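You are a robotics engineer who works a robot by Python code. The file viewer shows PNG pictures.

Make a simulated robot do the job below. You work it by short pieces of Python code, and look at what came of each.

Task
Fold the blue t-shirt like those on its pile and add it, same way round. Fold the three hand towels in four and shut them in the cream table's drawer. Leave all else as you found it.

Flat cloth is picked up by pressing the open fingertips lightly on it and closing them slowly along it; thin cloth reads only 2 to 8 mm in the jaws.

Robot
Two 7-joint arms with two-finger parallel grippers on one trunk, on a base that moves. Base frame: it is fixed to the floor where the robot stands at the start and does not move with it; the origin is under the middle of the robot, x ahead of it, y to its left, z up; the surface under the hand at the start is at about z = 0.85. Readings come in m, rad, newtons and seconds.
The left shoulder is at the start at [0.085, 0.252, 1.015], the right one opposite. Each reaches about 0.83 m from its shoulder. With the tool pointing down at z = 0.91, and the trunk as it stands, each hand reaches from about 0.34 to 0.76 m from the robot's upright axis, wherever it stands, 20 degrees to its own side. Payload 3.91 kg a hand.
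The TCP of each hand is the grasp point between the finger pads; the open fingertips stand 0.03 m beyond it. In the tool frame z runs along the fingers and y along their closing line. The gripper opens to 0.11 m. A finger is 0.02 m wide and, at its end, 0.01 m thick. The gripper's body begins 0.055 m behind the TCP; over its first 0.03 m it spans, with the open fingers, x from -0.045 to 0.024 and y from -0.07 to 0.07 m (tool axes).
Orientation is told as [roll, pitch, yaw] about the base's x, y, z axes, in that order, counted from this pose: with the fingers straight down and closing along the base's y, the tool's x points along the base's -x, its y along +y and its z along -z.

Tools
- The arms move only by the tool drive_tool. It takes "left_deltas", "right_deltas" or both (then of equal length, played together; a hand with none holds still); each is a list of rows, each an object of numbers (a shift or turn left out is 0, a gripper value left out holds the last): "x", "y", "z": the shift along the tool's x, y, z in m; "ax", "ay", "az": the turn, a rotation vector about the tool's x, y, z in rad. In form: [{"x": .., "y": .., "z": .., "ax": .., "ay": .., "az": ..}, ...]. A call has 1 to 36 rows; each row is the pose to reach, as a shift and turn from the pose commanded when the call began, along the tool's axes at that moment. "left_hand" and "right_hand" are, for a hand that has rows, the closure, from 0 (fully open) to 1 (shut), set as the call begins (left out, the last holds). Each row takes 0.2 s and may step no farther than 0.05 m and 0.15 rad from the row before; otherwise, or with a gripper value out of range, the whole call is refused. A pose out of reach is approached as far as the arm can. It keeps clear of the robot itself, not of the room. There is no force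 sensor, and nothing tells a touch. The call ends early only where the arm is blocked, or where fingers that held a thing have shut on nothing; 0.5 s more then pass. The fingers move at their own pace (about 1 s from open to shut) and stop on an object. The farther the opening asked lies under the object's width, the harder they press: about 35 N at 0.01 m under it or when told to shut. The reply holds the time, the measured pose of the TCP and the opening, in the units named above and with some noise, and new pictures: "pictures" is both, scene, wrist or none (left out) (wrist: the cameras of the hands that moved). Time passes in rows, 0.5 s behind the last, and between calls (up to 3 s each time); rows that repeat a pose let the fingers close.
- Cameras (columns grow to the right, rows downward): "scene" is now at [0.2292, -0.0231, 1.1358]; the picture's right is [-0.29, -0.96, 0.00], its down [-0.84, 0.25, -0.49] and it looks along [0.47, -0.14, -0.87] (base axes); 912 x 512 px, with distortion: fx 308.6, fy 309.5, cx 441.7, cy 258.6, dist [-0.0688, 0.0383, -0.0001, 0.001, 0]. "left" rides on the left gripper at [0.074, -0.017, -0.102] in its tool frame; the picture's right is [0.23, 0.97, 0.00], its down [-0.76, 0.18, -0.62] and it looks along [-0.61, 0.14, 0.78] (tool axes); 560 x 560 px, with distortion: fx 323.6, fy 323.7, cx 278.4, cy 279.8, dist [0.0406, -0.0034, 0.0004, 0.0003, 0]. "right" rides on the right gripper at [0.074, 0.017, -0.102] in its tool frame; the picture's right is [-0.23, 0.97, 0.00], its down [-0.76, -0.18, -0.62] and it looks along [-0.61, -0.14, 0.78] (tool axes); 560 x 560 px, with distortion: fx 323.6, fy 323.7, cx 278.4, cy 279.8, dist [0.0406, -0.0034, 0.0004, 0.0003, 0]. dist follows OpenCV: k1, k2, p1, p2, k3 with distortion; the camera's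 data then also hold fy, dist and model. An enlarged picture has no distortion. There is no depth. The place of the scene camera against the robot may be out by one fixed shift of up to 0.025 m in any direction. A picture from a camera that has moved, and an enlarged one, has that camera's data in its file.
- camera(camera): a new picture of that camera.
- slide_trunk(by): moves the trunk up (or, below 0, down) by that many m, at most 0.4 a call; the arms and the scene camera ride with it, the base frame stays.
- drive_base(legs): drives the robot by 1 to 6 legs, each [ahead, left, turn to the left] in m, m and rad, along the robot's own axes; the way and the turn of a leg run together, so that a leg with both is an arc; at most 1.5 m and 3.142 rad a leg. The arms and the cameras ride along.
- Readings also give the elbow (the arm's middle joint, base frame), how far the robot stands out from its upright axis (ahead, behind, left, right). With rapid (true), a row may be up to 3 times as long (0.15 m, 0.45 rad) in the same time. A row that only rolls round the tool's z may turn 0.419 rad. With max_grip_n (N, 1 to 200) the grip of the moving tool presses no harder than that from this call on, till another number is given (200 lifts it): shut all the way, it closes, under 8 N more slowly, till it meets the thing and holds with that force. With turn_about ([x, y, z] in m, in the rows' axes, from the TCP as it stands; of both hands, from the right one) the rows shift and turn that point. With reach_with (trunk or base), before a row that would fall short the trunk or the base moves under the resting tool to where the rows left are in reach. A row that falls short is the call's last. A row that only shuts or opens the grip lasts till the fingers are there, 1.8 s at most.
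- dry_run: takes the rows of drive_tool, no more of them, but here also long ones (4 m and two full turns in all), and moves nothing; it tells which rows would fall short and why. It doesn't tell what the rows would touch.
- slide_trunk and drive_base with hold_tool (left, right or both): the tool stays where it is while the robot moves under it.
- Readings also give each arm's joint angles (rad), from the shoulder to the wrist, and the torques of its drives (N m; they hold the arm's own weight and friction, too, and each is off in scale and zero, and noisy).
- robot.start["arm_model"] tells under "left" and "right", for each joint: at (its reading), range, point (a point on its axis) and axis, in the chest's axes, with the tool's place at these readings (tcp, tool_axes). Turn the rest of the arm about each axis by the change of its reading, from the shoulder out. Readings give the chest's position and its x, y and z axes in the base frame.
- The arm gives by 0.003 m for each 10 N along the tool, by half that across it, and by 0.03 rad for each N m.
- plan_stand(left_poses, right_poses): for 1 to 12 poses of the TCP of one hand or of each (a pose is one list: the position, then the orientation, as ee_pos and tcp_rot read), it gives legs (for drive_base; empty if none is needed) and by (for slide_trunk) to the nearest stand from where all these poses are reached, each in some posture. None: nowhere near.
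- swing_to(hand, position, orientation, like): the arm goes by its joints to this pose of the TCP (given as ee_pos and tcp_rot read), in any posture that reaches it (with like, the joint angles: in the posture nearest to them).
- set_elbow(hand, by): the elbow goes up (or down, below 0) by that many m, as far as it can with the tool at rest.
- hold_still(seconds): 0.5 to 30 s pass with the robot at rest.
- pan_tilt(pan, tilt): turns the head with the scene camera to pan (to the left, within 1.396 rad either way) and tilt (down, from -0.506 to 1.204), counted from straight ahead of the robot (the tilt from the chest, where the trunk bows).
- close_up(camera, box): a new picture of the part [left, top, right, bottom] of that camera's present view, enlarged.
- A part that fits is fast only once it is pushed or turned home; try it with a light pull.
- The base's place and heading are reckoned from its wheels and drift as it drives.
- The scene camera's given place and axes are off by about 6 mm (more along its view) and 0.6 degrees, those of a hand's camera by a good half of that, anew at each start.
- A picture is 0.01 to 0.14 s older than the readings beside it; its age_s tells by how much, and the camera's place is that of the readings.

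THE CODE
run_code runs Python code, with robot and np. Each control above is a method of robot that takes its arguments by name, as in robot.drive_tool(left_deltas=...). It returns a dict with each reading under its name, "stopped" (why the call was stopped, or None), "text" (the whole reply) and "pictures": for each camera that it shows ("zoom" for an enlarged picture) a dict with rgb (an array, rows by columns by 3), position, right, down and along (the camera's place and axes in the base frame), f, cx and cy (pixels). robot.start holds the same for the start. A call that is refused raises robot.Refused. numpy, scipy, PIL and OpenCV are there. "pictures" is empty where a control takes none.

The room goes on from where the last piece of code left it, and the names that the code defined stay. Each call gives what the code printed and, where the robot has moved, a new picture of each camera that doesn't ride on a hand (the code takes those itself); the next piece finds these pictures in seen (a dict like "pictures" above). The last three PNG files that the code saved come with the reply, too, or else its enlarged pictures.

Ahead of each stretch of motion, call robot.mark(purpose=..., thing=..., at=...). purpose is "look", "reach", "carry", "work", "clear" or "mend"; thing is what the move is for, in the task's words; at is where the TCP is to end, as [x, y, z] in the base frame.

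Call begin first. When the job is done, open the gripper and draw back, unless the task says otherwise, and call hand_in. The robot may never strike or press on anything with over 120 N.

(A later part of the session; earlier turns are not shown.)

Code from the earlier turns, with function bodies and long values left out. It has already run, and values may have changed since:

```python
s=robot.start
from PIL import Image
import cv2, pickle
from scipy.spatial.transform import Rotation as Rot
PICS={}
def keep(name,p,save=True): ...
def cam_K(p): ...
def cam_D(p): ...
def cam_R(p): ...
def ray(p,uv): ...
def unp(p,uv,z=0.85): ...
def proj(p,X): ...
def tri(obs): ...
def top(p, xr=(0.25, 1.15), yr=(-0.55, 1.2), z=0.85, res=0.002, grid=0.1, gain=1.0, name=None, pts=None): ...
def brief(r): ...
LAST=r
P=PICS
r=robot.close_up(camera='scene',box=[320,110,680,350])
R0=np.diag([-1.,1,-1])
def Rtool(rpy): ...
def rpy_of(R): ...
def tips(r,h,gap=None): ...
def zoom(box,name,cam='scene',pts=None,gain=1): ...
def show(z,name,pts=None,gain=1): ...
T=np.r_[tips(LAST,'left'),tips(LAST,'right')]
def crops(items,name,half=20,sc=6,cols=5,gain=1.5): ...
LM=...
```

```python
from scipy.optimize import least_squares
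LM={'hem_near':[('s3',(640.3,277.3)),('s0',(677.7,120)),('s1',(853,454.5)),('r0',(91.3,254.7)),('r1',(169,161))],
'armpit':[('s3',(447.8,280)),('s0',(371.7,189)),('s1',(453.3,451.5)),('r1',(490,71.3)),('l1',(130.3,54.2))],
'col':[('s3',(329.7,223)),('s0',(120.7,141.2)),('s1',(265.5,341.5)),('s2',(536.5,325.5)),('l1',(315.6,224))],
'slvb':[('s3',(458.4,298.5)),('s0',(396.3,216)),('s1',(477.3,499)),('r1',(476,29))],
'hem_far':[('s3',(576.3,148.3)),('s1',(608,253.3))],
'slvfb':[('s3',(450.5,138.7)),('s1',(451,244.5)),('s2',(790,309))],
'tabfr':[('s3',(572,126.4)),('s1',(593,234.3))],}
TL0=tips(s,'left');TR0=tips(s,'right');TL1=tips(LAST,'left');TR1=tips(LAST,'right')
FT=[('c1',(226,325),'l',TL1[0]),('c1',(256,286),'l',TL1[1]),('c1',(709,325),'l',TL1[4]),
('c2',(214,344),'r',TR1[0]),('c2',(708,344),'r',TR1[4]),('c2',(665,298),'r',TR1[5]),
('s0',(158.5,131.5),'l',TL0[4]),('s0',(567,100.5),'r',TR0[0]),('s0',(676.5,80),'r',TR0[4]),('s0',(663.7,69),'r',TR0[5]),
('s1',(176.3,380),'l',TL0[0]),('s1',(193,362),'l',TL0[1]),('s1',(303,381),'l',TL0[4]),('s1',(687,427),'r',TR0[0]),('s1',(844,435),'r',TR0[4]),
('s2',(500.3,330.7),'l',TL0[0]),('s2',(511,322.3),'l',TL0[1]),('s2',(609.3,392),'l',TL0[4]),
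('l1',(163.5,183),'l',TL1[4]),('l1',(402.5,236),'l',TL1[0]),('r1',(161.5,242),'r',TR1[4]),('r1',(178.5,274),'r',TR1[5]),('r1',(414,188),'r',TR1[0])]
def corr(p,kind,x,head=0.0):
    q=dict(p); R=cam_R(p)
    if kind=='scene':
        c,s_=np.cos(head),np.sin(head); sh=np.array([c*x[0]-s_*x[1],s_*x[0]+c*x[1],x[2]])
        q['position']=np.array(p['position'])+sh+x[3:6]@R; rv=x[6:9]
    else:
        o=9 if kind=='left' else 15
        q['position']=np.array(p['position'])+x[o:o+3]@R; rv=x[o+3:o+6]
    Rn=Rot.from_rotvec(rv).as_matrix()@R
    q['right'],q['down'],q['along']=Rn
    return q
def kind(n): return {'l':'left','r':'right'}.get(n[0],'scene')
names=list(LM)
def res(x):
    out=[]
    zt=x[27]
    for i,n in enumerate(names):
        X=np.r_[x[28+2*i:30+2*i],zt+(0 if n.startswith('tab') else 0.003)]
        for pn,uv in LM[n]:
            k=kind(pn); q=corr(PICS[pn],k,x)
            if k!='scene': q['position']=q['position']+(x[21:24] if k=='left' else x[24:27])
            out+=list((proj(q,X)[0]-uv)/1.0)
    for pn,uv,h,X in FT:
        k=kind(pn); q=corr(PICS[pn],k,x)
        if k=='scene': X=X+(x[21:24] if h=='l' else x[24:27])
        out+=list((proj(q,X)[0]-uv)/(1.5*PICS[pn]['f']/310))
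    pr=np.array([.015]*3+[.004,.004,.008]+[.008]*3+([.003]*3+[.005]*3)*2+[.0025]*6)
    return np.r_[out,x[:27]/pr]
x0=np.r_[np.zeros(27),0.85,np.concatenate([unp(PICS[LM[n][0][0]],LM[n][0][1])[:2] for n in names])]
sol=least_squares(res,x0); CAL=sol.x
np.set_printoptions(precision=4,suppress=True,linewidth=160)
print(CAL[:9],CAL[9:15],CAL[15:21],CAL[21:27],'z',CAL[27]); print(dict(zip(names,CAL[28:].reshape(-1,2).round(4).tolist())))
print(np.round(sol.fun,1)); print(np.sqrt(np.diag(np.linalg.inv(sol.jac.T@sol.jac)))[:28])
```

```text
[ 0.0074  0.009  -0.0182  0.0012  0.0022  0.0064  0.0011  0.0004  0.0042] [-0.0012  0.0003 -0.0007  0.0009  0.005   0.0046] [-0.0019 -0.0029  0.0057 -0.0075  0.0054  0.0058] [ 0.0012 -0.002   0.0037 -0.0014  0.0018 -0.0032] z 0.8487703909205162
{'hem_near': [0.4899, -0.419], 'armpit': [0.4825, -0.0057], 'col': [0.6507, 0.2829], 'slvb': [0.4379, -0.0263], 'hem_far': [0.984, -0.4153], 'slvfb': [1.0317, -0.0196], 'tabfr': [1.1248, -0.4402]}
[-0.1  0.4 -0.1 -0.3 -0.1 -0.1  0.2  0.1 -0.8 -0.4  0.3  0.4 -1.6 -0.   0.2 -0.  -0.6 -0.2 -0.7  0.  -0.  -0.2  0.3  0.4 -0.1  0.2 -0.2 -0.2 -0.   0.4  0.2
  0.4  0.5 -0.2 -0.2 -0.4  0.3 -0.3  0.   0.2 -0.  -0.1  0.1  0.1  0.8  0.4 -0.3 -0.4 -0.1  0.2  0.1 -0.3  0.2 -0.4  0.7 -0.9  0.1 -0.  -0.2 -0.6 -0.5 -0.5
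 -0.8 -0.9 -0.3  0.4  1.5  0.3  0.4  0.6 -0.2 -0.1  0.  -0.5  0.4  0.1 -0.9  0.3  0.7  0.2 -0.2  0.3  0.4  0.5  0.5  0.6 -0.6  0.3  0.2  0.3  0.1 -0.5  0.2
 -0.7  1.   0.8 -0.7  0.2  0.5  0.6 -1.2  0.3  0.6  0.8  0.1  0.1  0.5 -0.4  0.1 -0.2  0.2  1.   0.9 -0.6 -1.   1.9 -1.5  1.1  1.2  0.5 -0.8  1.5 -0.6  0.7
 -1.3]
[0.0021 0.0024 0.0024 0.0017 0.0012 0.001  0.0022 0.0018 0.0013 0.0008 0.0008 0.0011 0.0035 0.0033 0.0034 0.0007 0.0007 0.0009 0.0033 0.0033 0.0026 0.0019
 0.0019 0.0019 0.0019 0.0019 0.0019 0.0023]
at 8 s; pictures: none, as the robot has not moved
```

```python
ZT=0.849
RAW=dict(PICS)
def fix(p,k,r=None):
    r=r or LAST
    q=corr(p,k,CAL,head=r['robot x, y, heading'][2] if k=='scene' else 0)
    if k!='scene': q['position']=q['position']+(CAL[21:24] if k=='left' else CAL[24:27])
    return q
for n in list(PICS): PICS[n]=fix(RAW[n],kind(n))
def shot(cam,name,gain=1,pts=None,save=True):
    p=fix(robot.camera(camera=cam)['pictures'][cam],cam); PICS[name]=p
    if save: show(p,name,pts,gain)
    return p
def zoom(box,name,cam='scene',pts=None,gain=1,save=True):
    z=fix(robot.close_up(camera=cam,box=[int(b) for b in box])['pictures']['zoom'],cam); PICS[name]=z
    if save: show(z,name,pts,gain)
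    return z
top(PICS['z5'],xr=(0.3,1.15),yr=(-0.5,0.4),z=ZT+0.003,res=0.001,gain=1.8,name='t5')
# pile corners, from several views
print('collar L',tri([(PICS['z4'],(496,66)),(PICS['z1'],(539,182))]))
print('collar R',tri([(PICS['z4'],(669,67)),(PICS['l1'],(374,291))]))
print('bar R top',tri([(PICS['z4'],(622,189)),(PICS['z1'],(556,287)),(PICS['l1'],(405,219))]))
print('bar L top',tri([(PICS['z4'],(358,186)),(PICS['z1'],(404,208)),(PICS['l1'],(517,244))]))
print('bar R bot',tri([(PICS['z4'],(588,255)),(PICS['z1'],(496,319)),(PICS['l1'],(426,180))]))
print('near R top',tri([(PICS['z4'],(567,430)),(PICS['z1'],(367,447))]))
print('near R bot',tri([(PICS['z4'],(574,463)),(PICS['z1'],(355,485))]))
top(PICS['z4'],xr=(0.3,0.9),yr=(0.25,0.85),z=ZT+0.04,res=0.001,gain=1.8,name='t4')
zoom([215,190,315,330],'z6',gain=2)
```

```text
collar L (array([0.7565, 0.575 , 0.8675]), [0.001831868246721997, 0.0018318682467217786])
collar R (array([0.7515, 0.4264, 0.8697]), [0.0006839198005402661, 0.0006839198005401926])
bar R top (array([0.5956, 0.4042, 0.8833]), [0.0003924640105522064, 0.0017799983309309774, 0.00209396026243313])
bar L top (array([0.5976, 0.6001, 0.8821]), [0.0008582691011185975, 0.0009870189591239121, 0.0007510336136168842])
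bar R bot (array([0.5327, 0.4048, 0.8834]), [0.0004635880769658728, 0.0016348262454984742, 0.001417469930689877])
near R top (array([0.4026, 0.3742, 0.8711]), [0.0008782564495228908, 0.0008782564495229906])
near R bot (array([0.3985, 0.3863, 0.8344]), [0.0007637996119321439, 0.0007637996119320938])
at 8 s; pictures: t5.png, t4.png, z6.png
```

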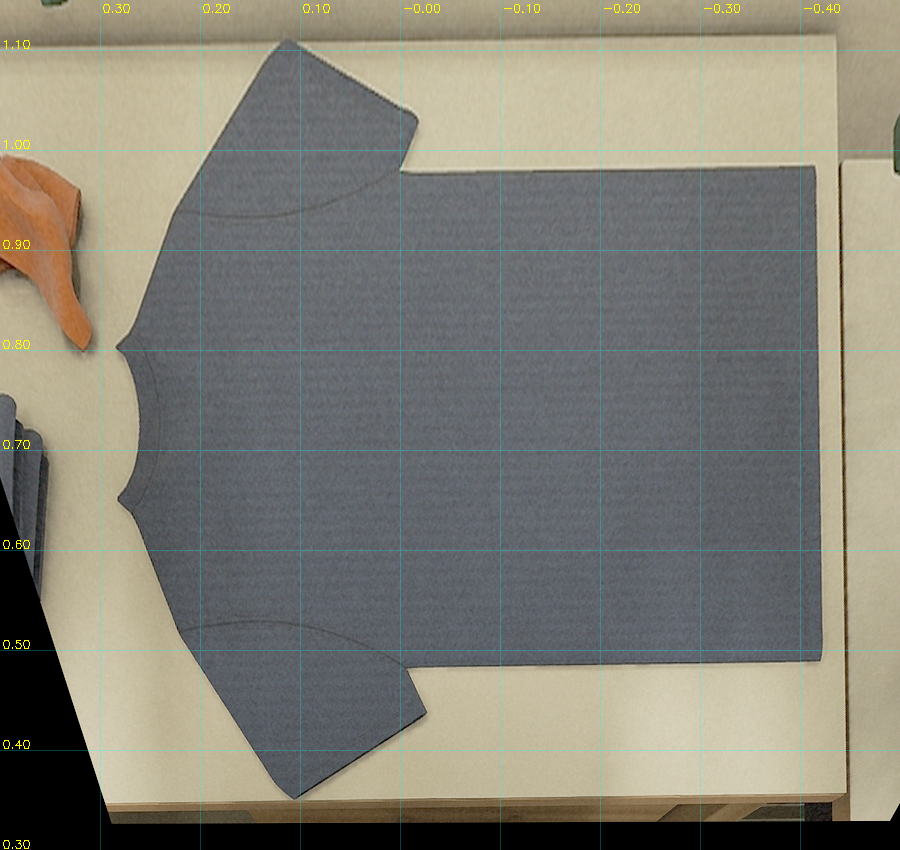

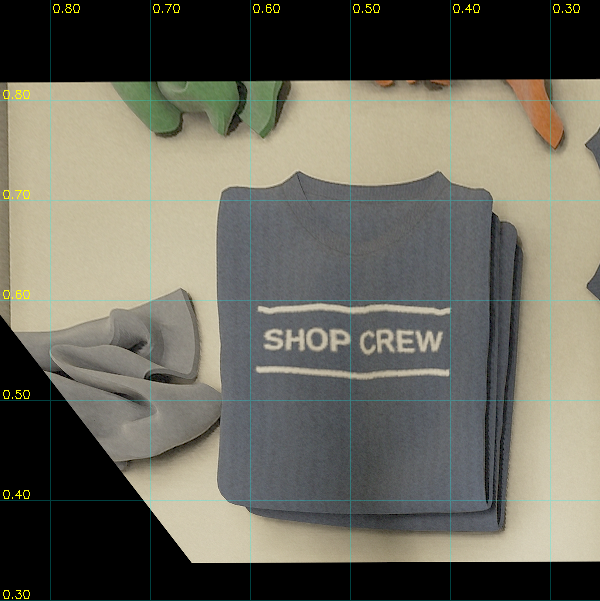

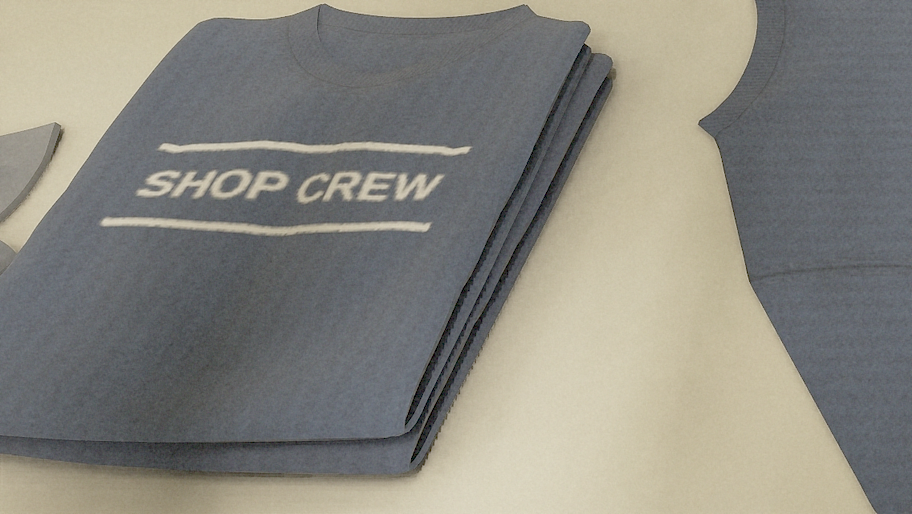

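```python
def ps(L=None,Rr=None):
    kw={}
    if L: kw['left_poses']=L
    if Rr: kw['right_poses']=Rr
    try:
        r=robot.plan_stand(**kw); print(r['text']); return r
    except robot.Refused as e: print('refused',e)
ps([[0.38,0.10,0.88,0,0,0],[0.81,0.10,0.89,0,0,0]],[[0.50,-0.40,0.88,0,0,0],[0.70,-0.40,0.89,0,0,0]])
for pit in (0,-0.5,-0.8):
    print(pit); ps([[1.07,0.11,0.88,0,pit,0]],[[0.96,-0.40,0.88,0,pit,0]])
print(Rtool([0,-0.5,0]))
import inspect
print([a for a in dir(robot) if not a.startswith('_')])
```

```text
legs: None
by: None
0
legs: None
by: None
-0.5
legs: None
by: None
-0.8
legs: [[0.3, -0.075, 0.0]]
by: -0.1
[[-0.8776  0.      0.4794]
 [ 0.      1.      0.    ]
 [-0.4794  0.     -0.8776]]
['Refused', 'start']
at 8 s; pictures: scene
```

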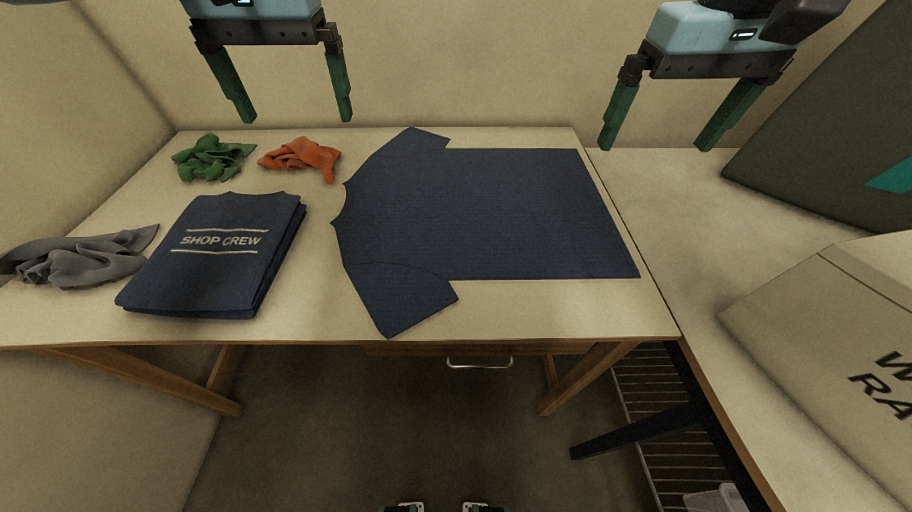

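```python
robot.mark(purpose='look',thing='cream table and the floor in front of it',at=list(LAST['left_ee_pos']))
r=robot.pan_tilt(pan=0.0,tilt=1.2); LAST=r; PICS['s4']=fix(r['pictures']['scene'],'scene'); show(PICS['s4'],'s4',gain=1.7)
print(PICS['s4']['position'],PICS['s4']['along'])
print(tri([(PICS['s0'],(410,490)),(PICS['s3'],(419,507))]))
print(tri([(PICS['s0'],(536,347)),(PICS['s3'],(543,416))]))
print(tri([(PICS['s0'],(158,465)),(PICS['s3'],(240,411))]))
print('handle',tri([(PICS['s0'],(412,340)),(PICS['s3'],(451,366))]),tri([(PICS['s0'],(512,311)),(PICS['s3'],(509,366))]))
```

```text
[0.0881 0.0078 1.3605] [ 0.3608  0.0001 -0.9327]
(array([0.0995, 0.0999, 0.0372]), [0.018837594221747925, 0.01883759422174796])
(array([ 0.3871, -0.4138,  0.0014]), [0.0003870481186796954, 0.0003870481186798041])
(array([ 0.3932,  0.8629, -0.0188]), [0.006332878963789475, 0.006332878963789589])
handle (array([ 0.3224, -0.0102,  0.7959]), [0.000697622778032346, 0.0006976227780322488]) (array([ 0.3283, -0.1267,  0.7764]), [0.0004053179561389181, 0.00040531795613890507])
at 9 s; pictures: scene, s4.png
```

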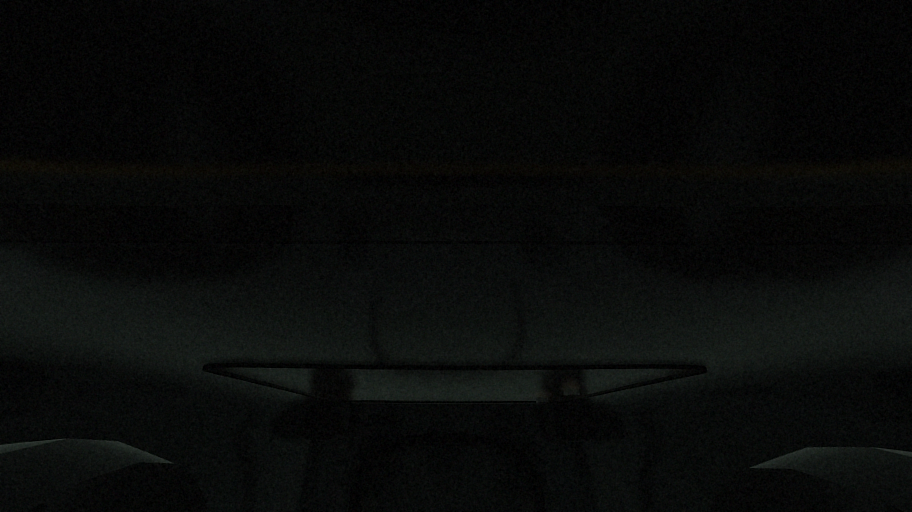

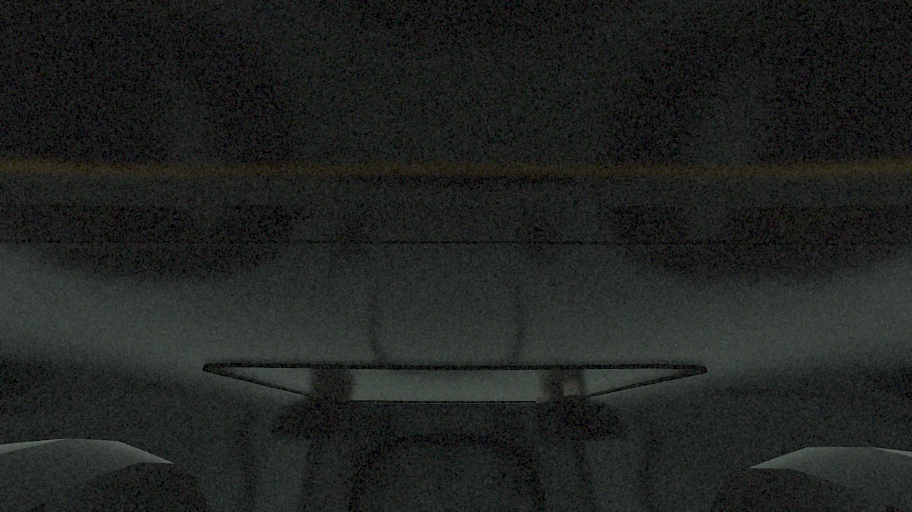

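```python
r=robot.pan_tilt(pan=0.0,tilt=0.85); LAST=r
AM=s['arm_model']
def fk(h,q,full=False):
    m=AM[h]; R=np.eye(3); t=np.zeros(3); P=[];A=[]
    for a,p,dq in zip(m['axis'],m['point'],np.array(q)-m['at']):
        a=np.array(a)/np.linalg.norm(a); p=np.array(p)
        P.append(R@p+t); A.append(R@a)
        Ri=Rot.from_rotvec(a*dq).as_matrix(); ti=p-Ri@p
        t=R@ti+t; R=R@Ri
    pos=R@np.array(m['tcp'])+t; Rt=R@np.array(m['tool_axes']).T
    return (pos,Rt,np.array(P),np.array(A)) if full else (pos,Rt)
def chest(r): return np.array(r['chest position']),np.array(r['chest axes']).T
for h in('left','right'):
    c,Rc=chest(LAST); p,Rt=fk(h,LAST[h+'_joint angles']); print(c+Rc@p,LAST[h+'_ee_pos'],rpy_of(Rc@Rt))
    P=np.array(AM[h]['point']); print(np.linalg.norm(np.diff(np.r_[P,[AM[h]['tcp']]],axis=0),axis=1))
for x in (0.8,0.9,1.0,1.05,1.1,1.15,1.2):
    for pit in (0,-0.8):
        r=robot.plan_stand(left_poses=[[x,0.11,0.88,0,pit,0]]); print(x,pit,r['legs'],r['by'])
```

```text
[0.4793 0.1844 1.228 ] [0.4791, 0.1847, 1.2289] [0.0049 0.005  0.0017]
[0.07   0.0999 0.2349 0.1027 0.209  0.0549 0.1351]
[ 0.452  -0.2472  1.2181] [0.4518, -0.2469, 1.2187] [-0.002  -0.0042 -0.0041]
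[0.07   0.0998 0.2349 0.1027 0.209  0.055  0.135 ]
0.8 0 [[0.225, -0.075, 0.0]] -0.2
0.8 -0.8 [[0.15, 0.0, 0.0]] -0.1
0.9 0 [[0.225, 0.0, 0.0], [0.0, 0.0, -0.524]] -0.1
0.9 -0.8 [[0.225, -0.075, 0.0]] -0.1
1.0 0 [[0.225, -0.075, 0.0], [0.0, 0.0, -0.524]] -0.1
1.0 -0.8 [[0.225, 0.0, 0.0], [0.0, 0.0, -0.262]] -0.2
1.05 0 None None
1.05 -0.8 [[0.225, -0.075, 0.0], [0.0, 0.0, -0.524]] -0.1
1.1 0 None None
1.1 -0.8 [[0.225, -0.075, 0.0], [0.0, 0.0, -0.524]] -0.1
1.15 0 None None
1.15 -0.8 [[0.15, 0.0, 0.0], [0.0, 0.0, -1.047]] -0.2
1.2 0 None None
1.2 -0.8 None None
at 10 s; pictures: scene
```

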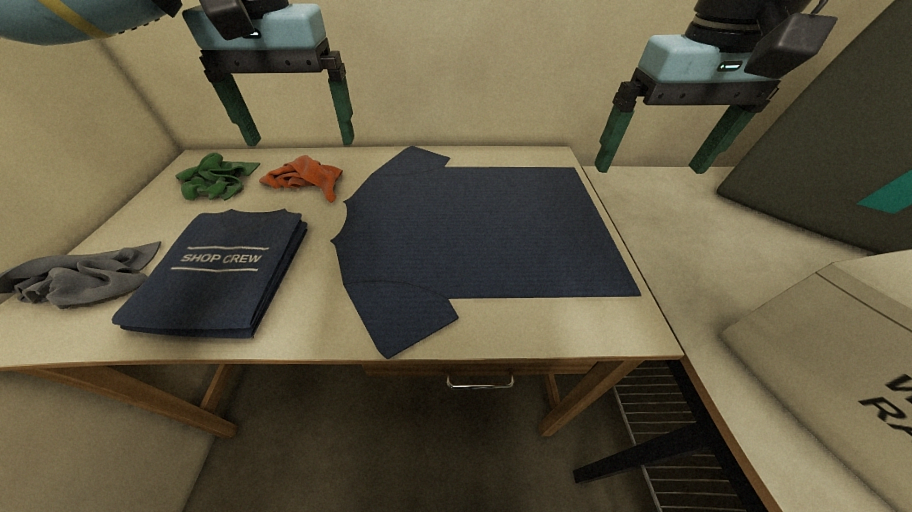

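```python
from scipy.spatial.transform import Slerp
from scipy.interpolate import PchipInterpolator
H=('left','right')
CMD={}
def meas(h,r=None):
    r=r or LAST; return np.array(r[h+'_ee_pos'],float),Rtool(r[h+'_tcp_rot'])
def sync(hs=H):
    for h in hs: CMD[h]=meas(h)
sync()
def Rd(yaw=0,pitch=0,roll=0): return Rtool([roll,pitch,yaw])
def tilt(R,d,ang):
    # lean the finger direction toward the horizontal direction d by ang
    d=np.array([d[0],d[1],0.]); d/=np.linalg.norm(d); ax=np.cross([0,0,-1.],d)
    return Rot.from_rotvec(ax*ang).as_matrix()@R
def build(paths,v=0.035,w=0.12,n=None,ease=True,start=None):
    # paths: {hand:[(pos,R),...]} equal numbers of waypoints; returns dense poses
    st=start or CMD
    W={h:[st[h]]+[(np.array(p,float),R) for p,R in ws] for h,ws in paths.items()}
    for h in W:
        for i in range(1,len(W[h])):
            if W[h][i][1] is None: W[h][i]=(W[h][i][0],W[h][i-1][1])
    m=len(next(iter(W.values())))
    seg=[max(max(np.linalg.norm(W[h][i+1][0]-W[h][i][0])/v,Rot.from_matrix(W[h][i+1][1]@W[h][i][1].T).magnitude()/w,0.2) for h in W) for i in range(m-1)]
    t=np.r_[0,np.cumsum(seg)]
    N=n or int(np.ceil(t[-1]))+(2 if ease else 0)
    wt=np.ones(N)
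    if ease and N>=4: wt[0]=0.45; wt[-1]=0.3; wt[-2]=0.7; wt[1]=0.85
    ts=np.minimum(np.cumsum(wt)/wt.sum()*t[-1],t[-1])
    out={}
    for h in W:
        P=np.array([a for a,_ in W[h]])
        pp=PchipInterpolator(t,P)(ts) if m>2 else P[0]+np.outer(ts/t[-1],P[1]-P[0])
        RR=Slerp(t,Rot.from_matrix(np.array([b for _,b in W[h]])))(ts).as_matrix()
        out[h]=list(zip(pp,RR))
    return out
def rows_of(h,poses):
    p0,Rc=CMD[h]; rows=[]
    for p,R in poses:
        d=Rc.T@(p-p0); a=Rot.from_matrix(Rc.T@R).as_rotvec()
        rows.append(dict(x=float(d[0]),y=float(d[1]),z=float(d[2]),ax=float(a[0]),ay=float(a[1]),az=float(a[2])))
    return rows
def maxstep(dense):
    mp=mr=0
    for h,ps_ in dense.items():
        prev=CMD[h]
        for q in ps_:
            mp=max(mp,np.linalg.norm(q[0]-prev[0])); mr=max(mr,Rot.from_matrix(q[1]@prev[1].T).magnitude()); prev=q
    return mp,mr
def plan(L=None,R=None,v=0.035,w=0.12,hold=0,rapid=False,**k):
    paths={h:x for h,x in(('left',L),('right',R)) if x}
    d=build(paths,v,w,**k); lim=3 if rapid else 1
    while True:
        mp,mr=maxstep(d)
        if mp<=0.0495*lim and mr<=0.148*lim: break
        k['n']=len(next(iter(d.values())))+1; d=build(paths,v,w,**k)
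    for h in d: d[h]+= [d[h][-1]]*hold
    return d
def dry(L=None,R=None,**k):
    d=plan(L,R,**k); N=len(next(iter(d.values())))
    idx=np.unique(np.linspace(0,N-1,min(N,36)).round().astype(int))
    try:
        r=robot.dry_run(**{h+'_deltas':rows_of(h,[d[h][i] for i in idx]) for h in d}); print(N,'rows;',r['text']); return r
    except robot.Refused as e: print('refused',e)
def closure(gap): return float(np.clip(1-gap/0.11,0,1))
LOG=[]
def go(L=None,R=None,gl=None,gr=None,grip_n=None,quiet=False,extra={},**k):
    global LAST
    d=plan(L,R,**k); N=len(next(iter(d.values())))
    nch=int(np.ceil(N/36)); cuts=np.linspace(0,N,nch+1).round().astype(int)
    for a,b in zip(cuts[:-1],cuts[1:]):
        kw={h+'_deltas':rows_of(h,d[h][a:b]) for h in d}
        if a==0:
            if gl is not None: kw['left_hand']=closure(gl)
            if gr is not None: kw['right_hand']=closure(gr)
            if grip_n is not None: kw['max_grip_n']=grip_n
        if k.get('rapid'): kw['rapid']=True
        r=robot.drive_tool(**kw,**extra); LAST=r; LOG.append(r)
        if r['stopped']:
            print('STOPPED',r['text']); sync(list(d)); return r
        for h in d: CMD[h]=d[h][b-1]
    if not quiet: st(list(d))
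    return r
def st(hs=H):
    for h in hs:
        p,R=meas(h); print(h,p,'err mm',((p-CMD[h][0])*1000).round(1),'rot err',Rot.from_matrix(R@CMD[h][1].T).as_rotvec().round(3),'gap',LAST[h+'_finger_gap'],'q',np.round(LAST[h+'_joint angles'],2),'elbow',np.round(LAST[h+'_elbow'],2))
    print('t',LAST['t'],'base',LAST['robot x, y, heading'],'chest',LAST['chest position'])
def jac(h,r):
    c,Rc=chest(r); p,Rt,P,A=fk(h,r[h+'_joint angles'],True)
    return np.r_[Rc@np.cross(A,p-P).T,Rc@A.T]
def dforce(h,r0,r1):
    J=jac(h,r1); dt=np.array(r1[h+'_joint torques'])-r0[h+'_joint torques']
    return -np.linalg.lstsq(J[:3].T,dt,rcond=None)[0]
for yl in(np.pi/2,-np.pi/2):
    dry(L=[([0.385,0.095,0.93],Rd(yl)),([0.385,0.095,0.879],None)])
    dry(R=[([0.52,-0.403,0.93],Rd(yl)),([0.52,-0.403,0.879],None)])
r=robot.plan_stand(left_poses=[[0.17,0.095,0.92,0,0,-1.57]],right_poses=[[0.3,-0.40,0.92,0,0,1.57]]); print(r['text'])
r=robot.plan_stand(left_poses=[[0.0,0.095,0.92,0,0,0]],right_poses=[[0.0,-0.1,0.92,0,0,0]]); print(r['text'])
```

```text
17 rows; every row is in reach
17 rows; right hand would fall short: row 16, 17 (row 16: joint 1, 2 at its end (1 is at the shoulder); short by 0.023 m and 0.0 rad; another posture of the arm reaches the last pose; with reach_with the robot looks for a place from which the rows are in reach)
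17 rows; left hand would fall short: row 13, 14, 15, 16, 17 (row 13: joint 7 at its end (1 is at the shoulder); short by 0.027 m and 0.122 rad; another posture of the arm reaches the last pose; with reach_with the robot looks for a place from which the rows are in reach)
17 rows; right hand would fall short: row 16, 17 (row 16: joint 1, 2 at its end (1 is at the shoulder); short by 0.023 m and 0.0 rad; another posture of the arm reaches the last pose; with reach_with the robot looks for a place from which the rows are in reach)
legs: []
by: 0.0
legs: [[-0.225, 0.0, 0.0]]
by: 0.0
at 10 s; pictures: scene
```

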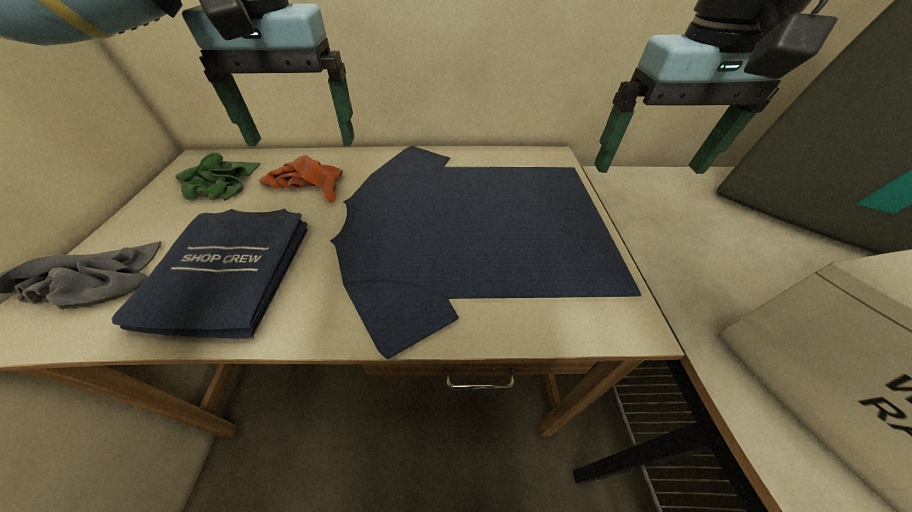

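```python
LIM=np.array(AM['left']['range'])
def _rod(a,t):
    K=np.array([[0,-a[2],a[1]],[a[2],0,-a[0]],[-a[1],a[0],0]]); return np.eye(3)+np.sin(t)*K+(1-np.cos(t))*K@K
_M={h:(np.array(AM[h]['axis'])/np.linalg.norm(AM[h]['axis'],axis=1,keepdims=True),np.array(AM[h]['point']),np.array(AM[h]['at']),np.array(AM[h]['tcp']),Rot.from_matrix(np.array(AM[h]['tool_axes']).T).as_matrix()) for h in H}
def fk(h,q,full=False):
    ax,pt,at,tcp,Rt0=_M[h]; R=np.eye(3); t=np.zeros(3); P=np.zeros((7,3));A=np.zeros((7,3))
    for i in range(7):
        P[i]=R@pt[i]+t; A[i]=R@ax[i]; Ri=_rod(ax[i],q[i]-at[i]); t=R@(pt[i]-Ri@pt[i])+t; R=R@Ri
    pos=R@tcp+t; Rt=R@Rt0
    return (pos,Rt,P,A) if full else (pos,Rt)
CH=[(1.0269,0.0685,0.609),(1.2602,-0.0132,0.1367)]
def chest_at(z,base=(0,0,0)):
    a=np.array(sorted(CH)); deg=min(2,len(a)-1)
    x=np.polyval(np.polyfit(a[:,0],a[:,1],deg),z); p=np.polyval(np.polyfit(a[:,0],a[:,2],deg),z)
    Rb=Rot.from_euler('z',base[2]).as_matrix()
    return Rb@np.array([x,0,z])+[base[0],base[1],0],Rb@Rot.from_euler('y',p).as_matrix()
def ik(h,p,R,ch,q0,it=60,cen=0.3):
    c,Rc=ch; pt=Rc.T@(np.array(p)-c); Rt=Rc.T@R; q=np.array(q0,float); mid=LIM.mean(1); hw=(LIM[:,1]-LIM[:,0])/2
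    for k in range(it):
        pp,RR,P,A=fk(h,q,True); e=np.r_[pt-pp,0.3*Rot.from_matrix(Rt@RR.T).as_rotvec()]
        J=np.r_[np.cross(A,pp-P).T,0.3*A.T]
        Ji=J.T@np.linalg.inv(J@J.T+1e-4*np.eye(6)); u=(q-mid)/hw
        dq=Ji@e+(np.eye(7)-Ji@J)@(-cen*u**5*(k<it-10))
        n=np.abs(dq).max(); dq*=min(1,0.3/max(n,1e-9)); q=np.clip(q+dq,LIM[:,0]+0.02,LIM[:,1]-0.02)
    pp,RR,P,A=fk(h,q,True); err=np.linalg.norm(pt-pp)+0.3*Rot.from_matrix(Rt@RR.T).magnitude()
    return q,err,c+Rc@P[3]
def margin(q): return np.minimum(q-LIM[:,0],LIM[:,1]-q).min()
def iks(h,p,R,ch,n=30,seed=0):
    rng=np.random.default_rng(seed); out=[]
    for i in range(n):
        q,e,el=ik(h,p,R,ch,rng.uniform(LIM[:,0],LIM[:,1]),it=100)
        if e<0.002 and not any(np.abs(q-o[0]).max()<0.5 for o in out): out.append((q,el))
    for q,el in sorted(out,key=lambda o:-margin(o[0])): print(h,q.round(2),'m %.2f'%margin(q),'elbow',el.round(2))
    return out
ch=chest_at(1.14)
for yaw in(0,np.pi/2,-np.pi/2):
    print('yaw',yaw); iks('right',[0.52,-0.4,0.88],Rd(yaw),ch,n=20); iks('left',[0.385,0.095,0.88],Rd(yaw),ch,n=20)
```

```text
yaw 0
right [ 1.75  1.04 -1.48  1.55  1.47 -1.49  0.51] m 0.52 elbow [ 0.24 -0.52  1.1 ]
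right [ 1.84  1.04 -1.6   1.55 -1.63  1.45 -2.63] m 0.38 elbow [ 0.24 -0.52  1.11]
right [-0.75  2.26  0.7   1.55  1.89 -1.07  0.46] m 0.31 elbow [ 0.26 -0.5   1.21]
left [ 1.93  0.54 -1.75  2.08 -1.68  1.41 -1.59] m 0.44 elbow [0.35 0.4  1.12]
left [ 1.88  0.54 -1.7   2.08  1.44 -1.46  1.54] m 0.44 elbow [0.35 0.4  1.11]
left [ 1.4   0.48 -1.17  2.08  1.19 -1.9   1.43] m 0.11 elbow [0.32 0.38 0.98]
yaw 1.5707963267948966
right [ 1.81  1.04 -1.56  1.55 -1.64  1.46  2.08] m 0.55 elbow [ 0.24 -0.52  1.11]
right [ 1.76  1.04 -1.48  1.55  1.47 -1.49 -1.06] m 0.52 elbow [ 0.24 -0.52  1.1 ]
right [-0.75  2.26  0.7   1.55  1.89 -1.08 -1.11] m 0.31 elbow [ 0.26 -0.5   1.21]
right [-0.69  2.32  0.57  1.55 -1.16  1.    2.  ] m 0.25 elbow [ 0.27 -0.49  1.23]
right [ 2.12 -0.38  2.01  1.55 -1.75 -1.21 -2.68] m 0.02 elbow [ 0.36 -0.15  1.17]
right [ 2.12 -0.38  2.    1.55  1.4   1.21  0.46] m 0.02 elbow [ 0.36 -0.15  1.17]
left [ 1.93  0.54 -1.75  2.08 -1.68  1.42 -0.02] m 0.44 elbow [0.35 0.4  1.12]
yaw -1.5707963267948966
right [ 1.81  1.04 -1.56  1.55 -1.64  1.46 -1.06] m 0.55 elbow [ 0.24 -0.52  1.11]
right [ 1.75  1.04 -1.47  1.55  1.47 -1.5   2.08] m 0.51 elbow [ 0.24 -0.52  1.1 ]
right [-0.7   2.3   0.61  1.55 -1.19  1.02 -1.13] m 0.27 elbow [ 0.27 -0.49  1.22]
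left [ 1.89  0.54 -1.7   2.08  1.44 -1.45 -0.03] m 0.44 elbow [0.35 0.4  1.11]
at 10 s; pictures: none, as the robot has not moved
```

```python
robot.mark(purpose='look',thing='side table by the right elbow',at=list(LAST['right_ee_pos']))
r=robot.pan_tilt(pan=-1.1,tilt=0.7); LAST=r; PICS['s5']=fix(r['pictures']['scene'],'scene'); show(PICS['s5'],'s5',gain=1.3)
```

```text
at 12 s; pictures: scene, s5.png
```

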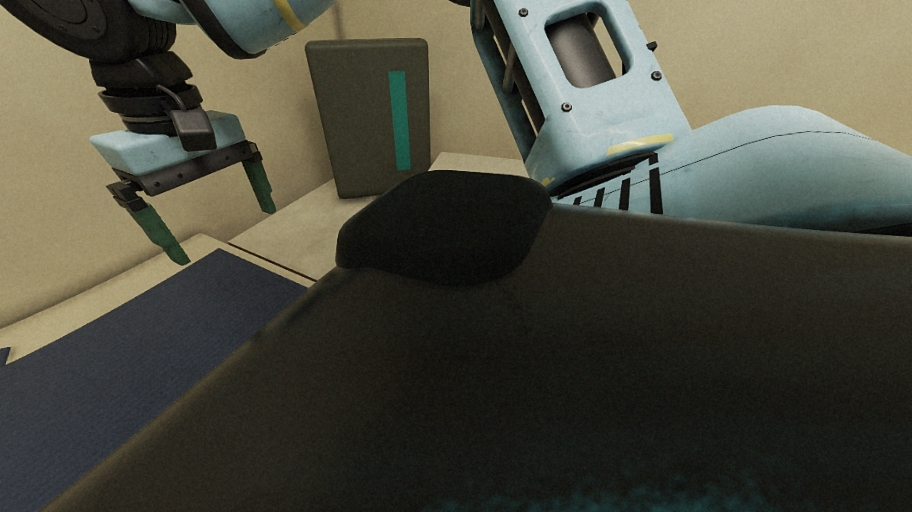

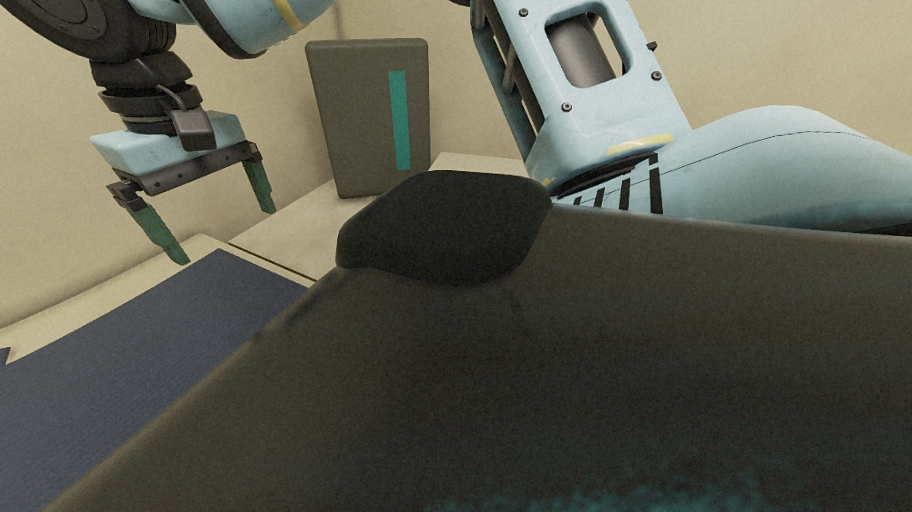

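```python
print(unp(PICS['s3'],(720,175),0.83),unp(PICS['s3'],(905,232),0.83))
ch=chest(LAST)
tgt=np.array([0.52,-0.403,1.13])
q1,e,el=ik('right',tgt,Rd(np.pi/2),ch,[1.6,1.04,-1.4,1.55,1.47,-1.49,-1.06]); print(q1,e,el)
q0=np.array(LAST['right_joint angles'])
for u in np.linspace(0,1,9):
    p,R,P,A=fk('right',q0+u*(q1-q0),True); print(ch[0]+ch[1]@p,ch[0]+ch[1]@P[3])
robot.mark(purpose='reach',thing='blue t-shirt, near hem corner',at=[0.52,-0.403,0.879])
r=robot.pan_tilt(pan=-0.1,tilt=0.88); LAST=r
try:
    r=robot.swing_to(hand='right',position=tgt.tolist(),orientation=[0,0,np.pi/2],like=q1.tolist()); LAST=r; sync(); brief(r)
    r=robot.slide_trunk(by=-0.12); LAST=r; sync(); st(); print(r['chest axes'])
except robot.Refused as e: print(e)
```

```text
[ 0.8849 -0.8371  0.83  ] [ 0.6436 -1.1012  0.83  ]
[ 1.8717  0.922  -1.6412  1.3374  1.6536 -1.6535 -1.1554] 2.3026216319244876e-16 [ 0.228  -0.499   1.2922]
[ 0.452  -0.2472  1.2181] [ 0.2023 -0.4184  1.4703]
[ 0.4418 -0.4037  1.273 ] [ 0.1187 -0.4789  1.475 ]
[ 0.3937 -0.5268  1.2766] [ 0.0477 -0.5283  1.4403]
[ 0.3518 -0.5971  1.2285] [ 0.0073 -0.5635  1.3781]
[ 0.3447 -0.6098  1.1566] [ 0.0069 -0.5822  1.308 ]
[ 0.3746 -0.5748  1.096 ] [ 0.0442 -0.5838  1.2518]
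[ 0.4248 -0.5132  1.0692] [ 0.1065 -0.5691  1.2268]
[ 0.4767 -0.4493  1.0814] [ 0.1745 -0.5399  1.241 ]
[ 0.52  -0.403  1.13 ] [ 0.228  -0.499   1.2922]
{'stopped': None, 't': 19.8, 'left_ee_pos': [0.4791, 0.1843, 1.229], 'left_tcp_rot': [0.004, 0.003, 0.002], 'left_finger_gap': 0.1099, 'right_ee_pos': [0.5203, -0.4035, 1.1304], 'right_tcp_rot': [-0.002, -0.002, 1.567], 'right_finger_gap': 0.1099, 'left_elbow': [0.298, 0.4069, 1.308], 'right_elbow': [0.229, -0.499, 1.282], 'robot x, y, heading': [-0.0004, -0.0009, 0.001], 'trunk travel left (down, up)': [-0.51, 0.004]}
left [0.4788 0.1844 1.1104] err mm [0. 0. 0.] rot err [0. 0. 0.] gap 0.1099 q [ 2.15  0.64 -1.17  1.76 -1.39  2.01 -1.96] elbow [0.35 0.43 1.17]
right [ 0.5195 -0.4033  1.0121] err mm [0. 0. 0.] rot err [0. 0. 0.] gap 0.1099 q [ 1.7   0.99 -0.83  1.63  1.38 -2.01 -1.05] elbow [ 0.26 -0.52  1.08]
t 21.8 base [-0.0004, -0.0009, 0.001] chest [0.048, -0.0001, 1.1351]
[[0.8851, 0.0, -0.4655], [0.0, 1.0, 0.0], [0.4655, 0.0, 0.8851]]
at 22 s; pictures: scene
```

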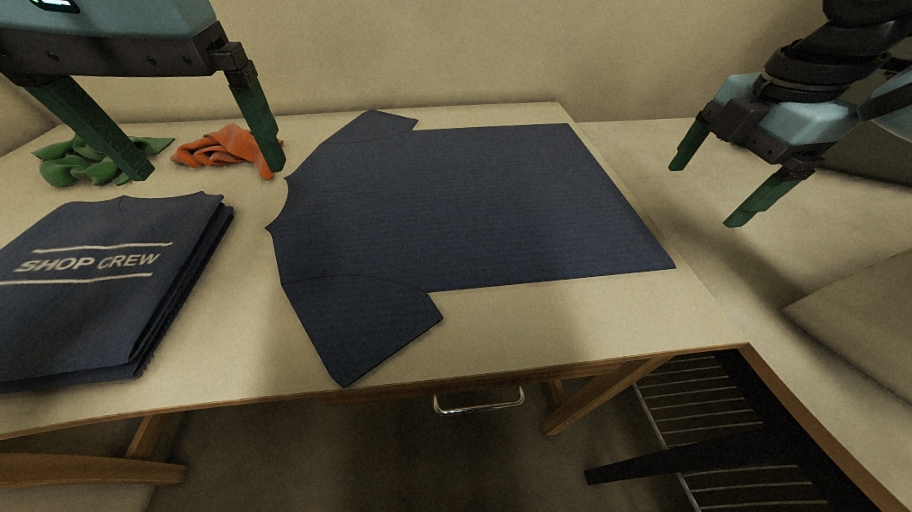

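```python
CH.append((1.1351,0.048,np.arcsin(0.4655)))
L=[([0.388,0.095,0.93],Rd(np.pi/2)),([0.388,0.095,0.895],None)]
R=[([0.522,-0.402,0.93],Rd(np.pi/2)),([0.522,-0.402,0.895],None)]
r=dry(L,R)
if 'every row' in r['text']:
    robot.mark(purpose='reach',thing='blue t-shirt, near sleeve and near hem corner',at=[0.388,0.095,0.879])
    go(L,R,gl=0.045,gr=0.045)
    for h in H: shot(h,h[0]+'2',gain=1.5,pts=tips(LAST,h))
```

```text
17 rows; every row is in reach
left [0.3879 0.0957 0.8937] err mm [-0.1  0.7 -1.3] rot err [-0.002  0.007  0.   ] gap 0.0447 q [ 2.11  0.54 -1.77  2.14 -1.62  1.4   0.02] elbow [0.37 0.4  1.14]
right [ 0.5222 -0.4017  0.8929] err mm [ 0.2  0.3 -2.1] rot err [-0.002  0.002  0.   ] gap 0.0449 q [ 1.61  1.05 -1.09  1.63  1.36 -1.67 -1.05] elbow [ 0.24 -0.53  1.06]
t 25.7 base [-0.0004, -0.0009, 0.001] chest [0.0482, 0.0001, 1.1358]
at 26 s; pictures: scene, l2.png, r2.png
```

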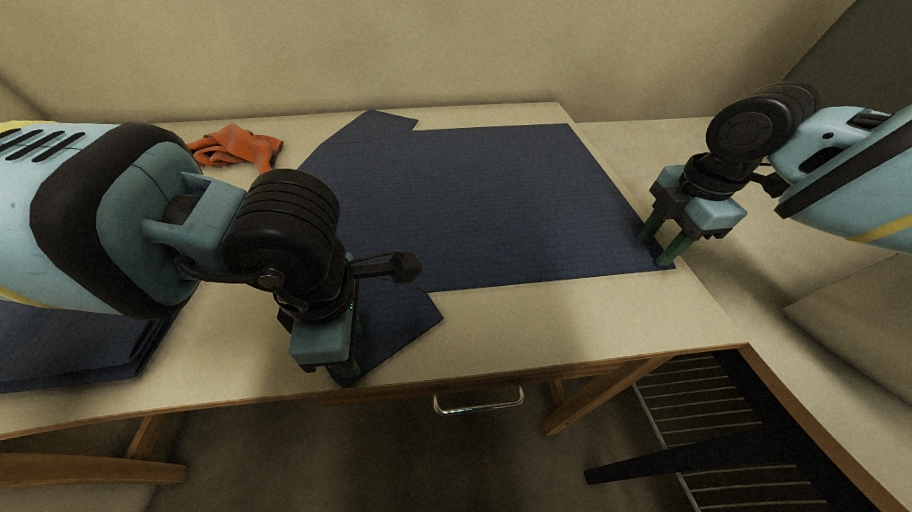

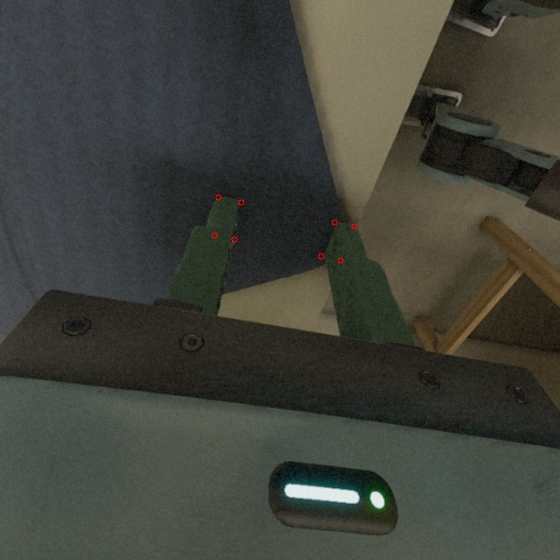

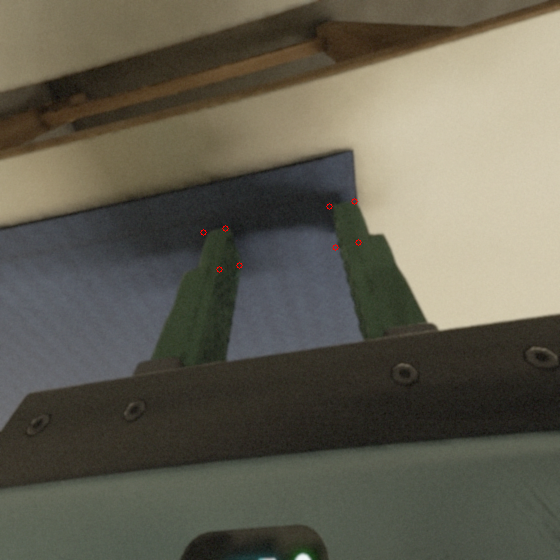

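```python
print(unp(PICS['r2'],(353,150),ZT+0.004), tri([(PICS['r2'],(353,150)),(PICS['s3'],(640.3,277.3))]), tri([(PICS['r2'],(353,150)),(PICS['r0'],(91.3,254.7))]))
print(unp(PICS['l2'],[(326,265),(290,0),(334,200),(222,294)],ZT+0.004))
r0=LAST
go(L=[([0.388,0.095,0.881],None)],R=[([0.522,-0.402,0.881],None)],v=0.008,ease=False)
for h in H: print(h,dforce(h,r0,LAST), np.array(LAST[h+'_joint torques'])-r0[h+'_joint torques'])
zoom([220,150,400,300],'l3','left',gain=2); zoom([180,120,400,300],'r3','right',gain=1.5)
```

```text
[ 0.4869 -0.4284  0.853 ] (array([ 0.4897, -0.4243,  0.8487]), [0.004249344283759721, 0.004249344283759723]) (array([ 0.4891, -0.4247,  0.8469]), [0.0035157558104746568, 0.003515755810474714])
[[0.3575 0.1177 0.853 ]
 [0.4049 0.0147 0.853 ]
 [0.3661 0.0797 0.853 ]
 [0.4119 0.1525 0.853 ]]
left [0.3873 0.0957 0.88  ] err mm [-0.7  0.7 -1. ] rot err [-0.003  0.005 -0.002] gap 0.0447 q [ 2.08  0.54 -1.79  2.13 -1.65  1.38  0.02] elbow [0.37 0.4  1.13]
right [ 0.5226 -0.4019  0.883 ] err mm [0.6 0.1 2. ] rot err [-0.002 -0.003  0.   ] gap 0.0447 q [ 1.59  1.05 -1.1   1.63  1.35 -1.65 -1.06] elbow [ 0.24 -0.53  1.06]
t 26.4 base [-0.0004, -0.0009, 0.001] chest [0.0476, 0.0006, 1.1359]
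left [0.7553 0.9599 0.8333] [-0.34 -0.62 -0.25  0.27  0.07  0.    0.03]
right [2.1086 0.2482 7.2282] [-3.23  0.19 -3.71 -0.02  0.09  0.14  0.1 ]
at 27 s; pictures: scene, l3.png, r3.png
```

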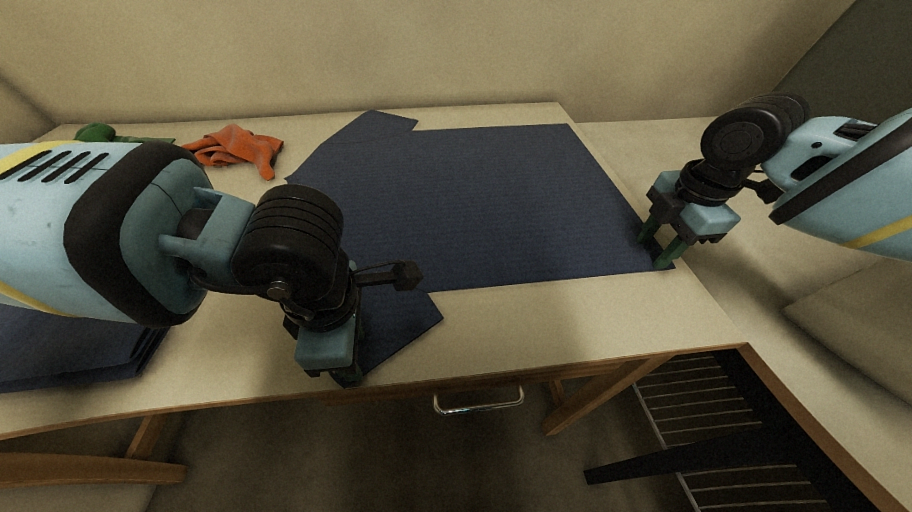

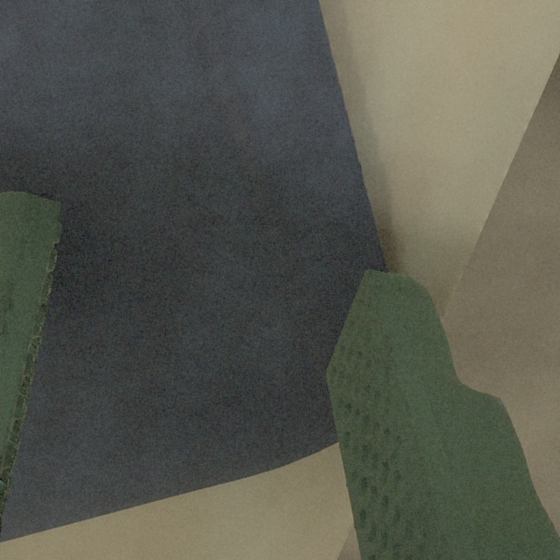

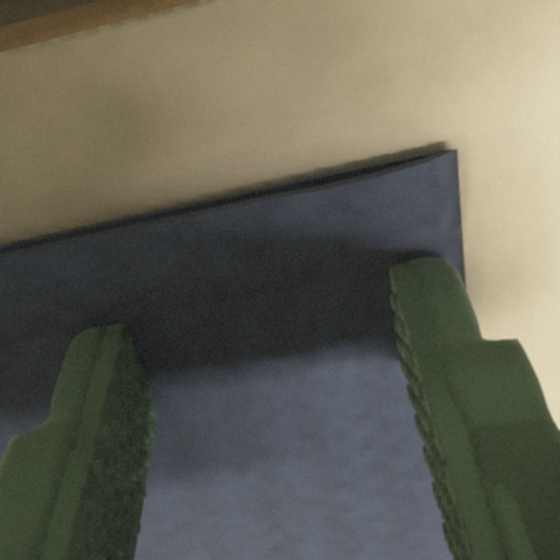

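```python
go(L=[([0.388,0.095,0.876],None)],v=0.008,ease=False)
f=dforce('left',r0,LAST); print(f)
def stay(hs,n,**k):
    return go(**{('L' if h=='left' else 'R'):[(CMD[h][0],None)] for h in hs},n=n,ease=False,**k)
if f[2]>3:
    stay(H,8,gl=0,gr=0,grip_n=6)
    for h in H: print(h,dforce(h,r0,LAST))
    zoom([200,140,400,320],'l3','left',gain=2); zoom([180,120,400,300],'r3','right',gain=1.5)
```

```text
left [0.3873 0.0957 0.8787] err mm [-0.7  0.7  2.7] rot err [-0.003  0.005 -0.002] gap 0.0447 q [ 2.08  0.54 -1.79  2.13 -1.66  1.38  0.02] elbow [0.37 0.4  1.13]
t 27.0 base [-0.0004, -0.0009, 0.001] chest [0.0471, 0.0005, 1.1359]
[-1.0581  1.4903  6.8217]
left [0.3875 0.0952 0.8788] err mm [-0.5  0.2  2.8] rot err [-0.002 -0.002 -0.002] gap 0.0038 q [ 2.08  0.54 -1.79  2.13 -1.66  1.38  0.03] elbow [0.37 0.4  1.13]
right [ 0.5227 -0.401   0.8834] err mm [0.7 1.  2.4] rot err [ 0.007 -0.    -0.004] gap 0.0058 q [ 1.62  1.05 -1.13  1.62  1.37 -1.63 -1.05] elbow [ 0.24 -0.53  1.06]
t 31.5 base [-0.0004, -0.0009, 0.001] chest [0.0476, 0.0003, 1.1353]
left [1.4896 1.1411 6.7975]
right [1.2017 1.03   8.2993]
at 32 s; pictures: scene, l3.png, r3.png
```

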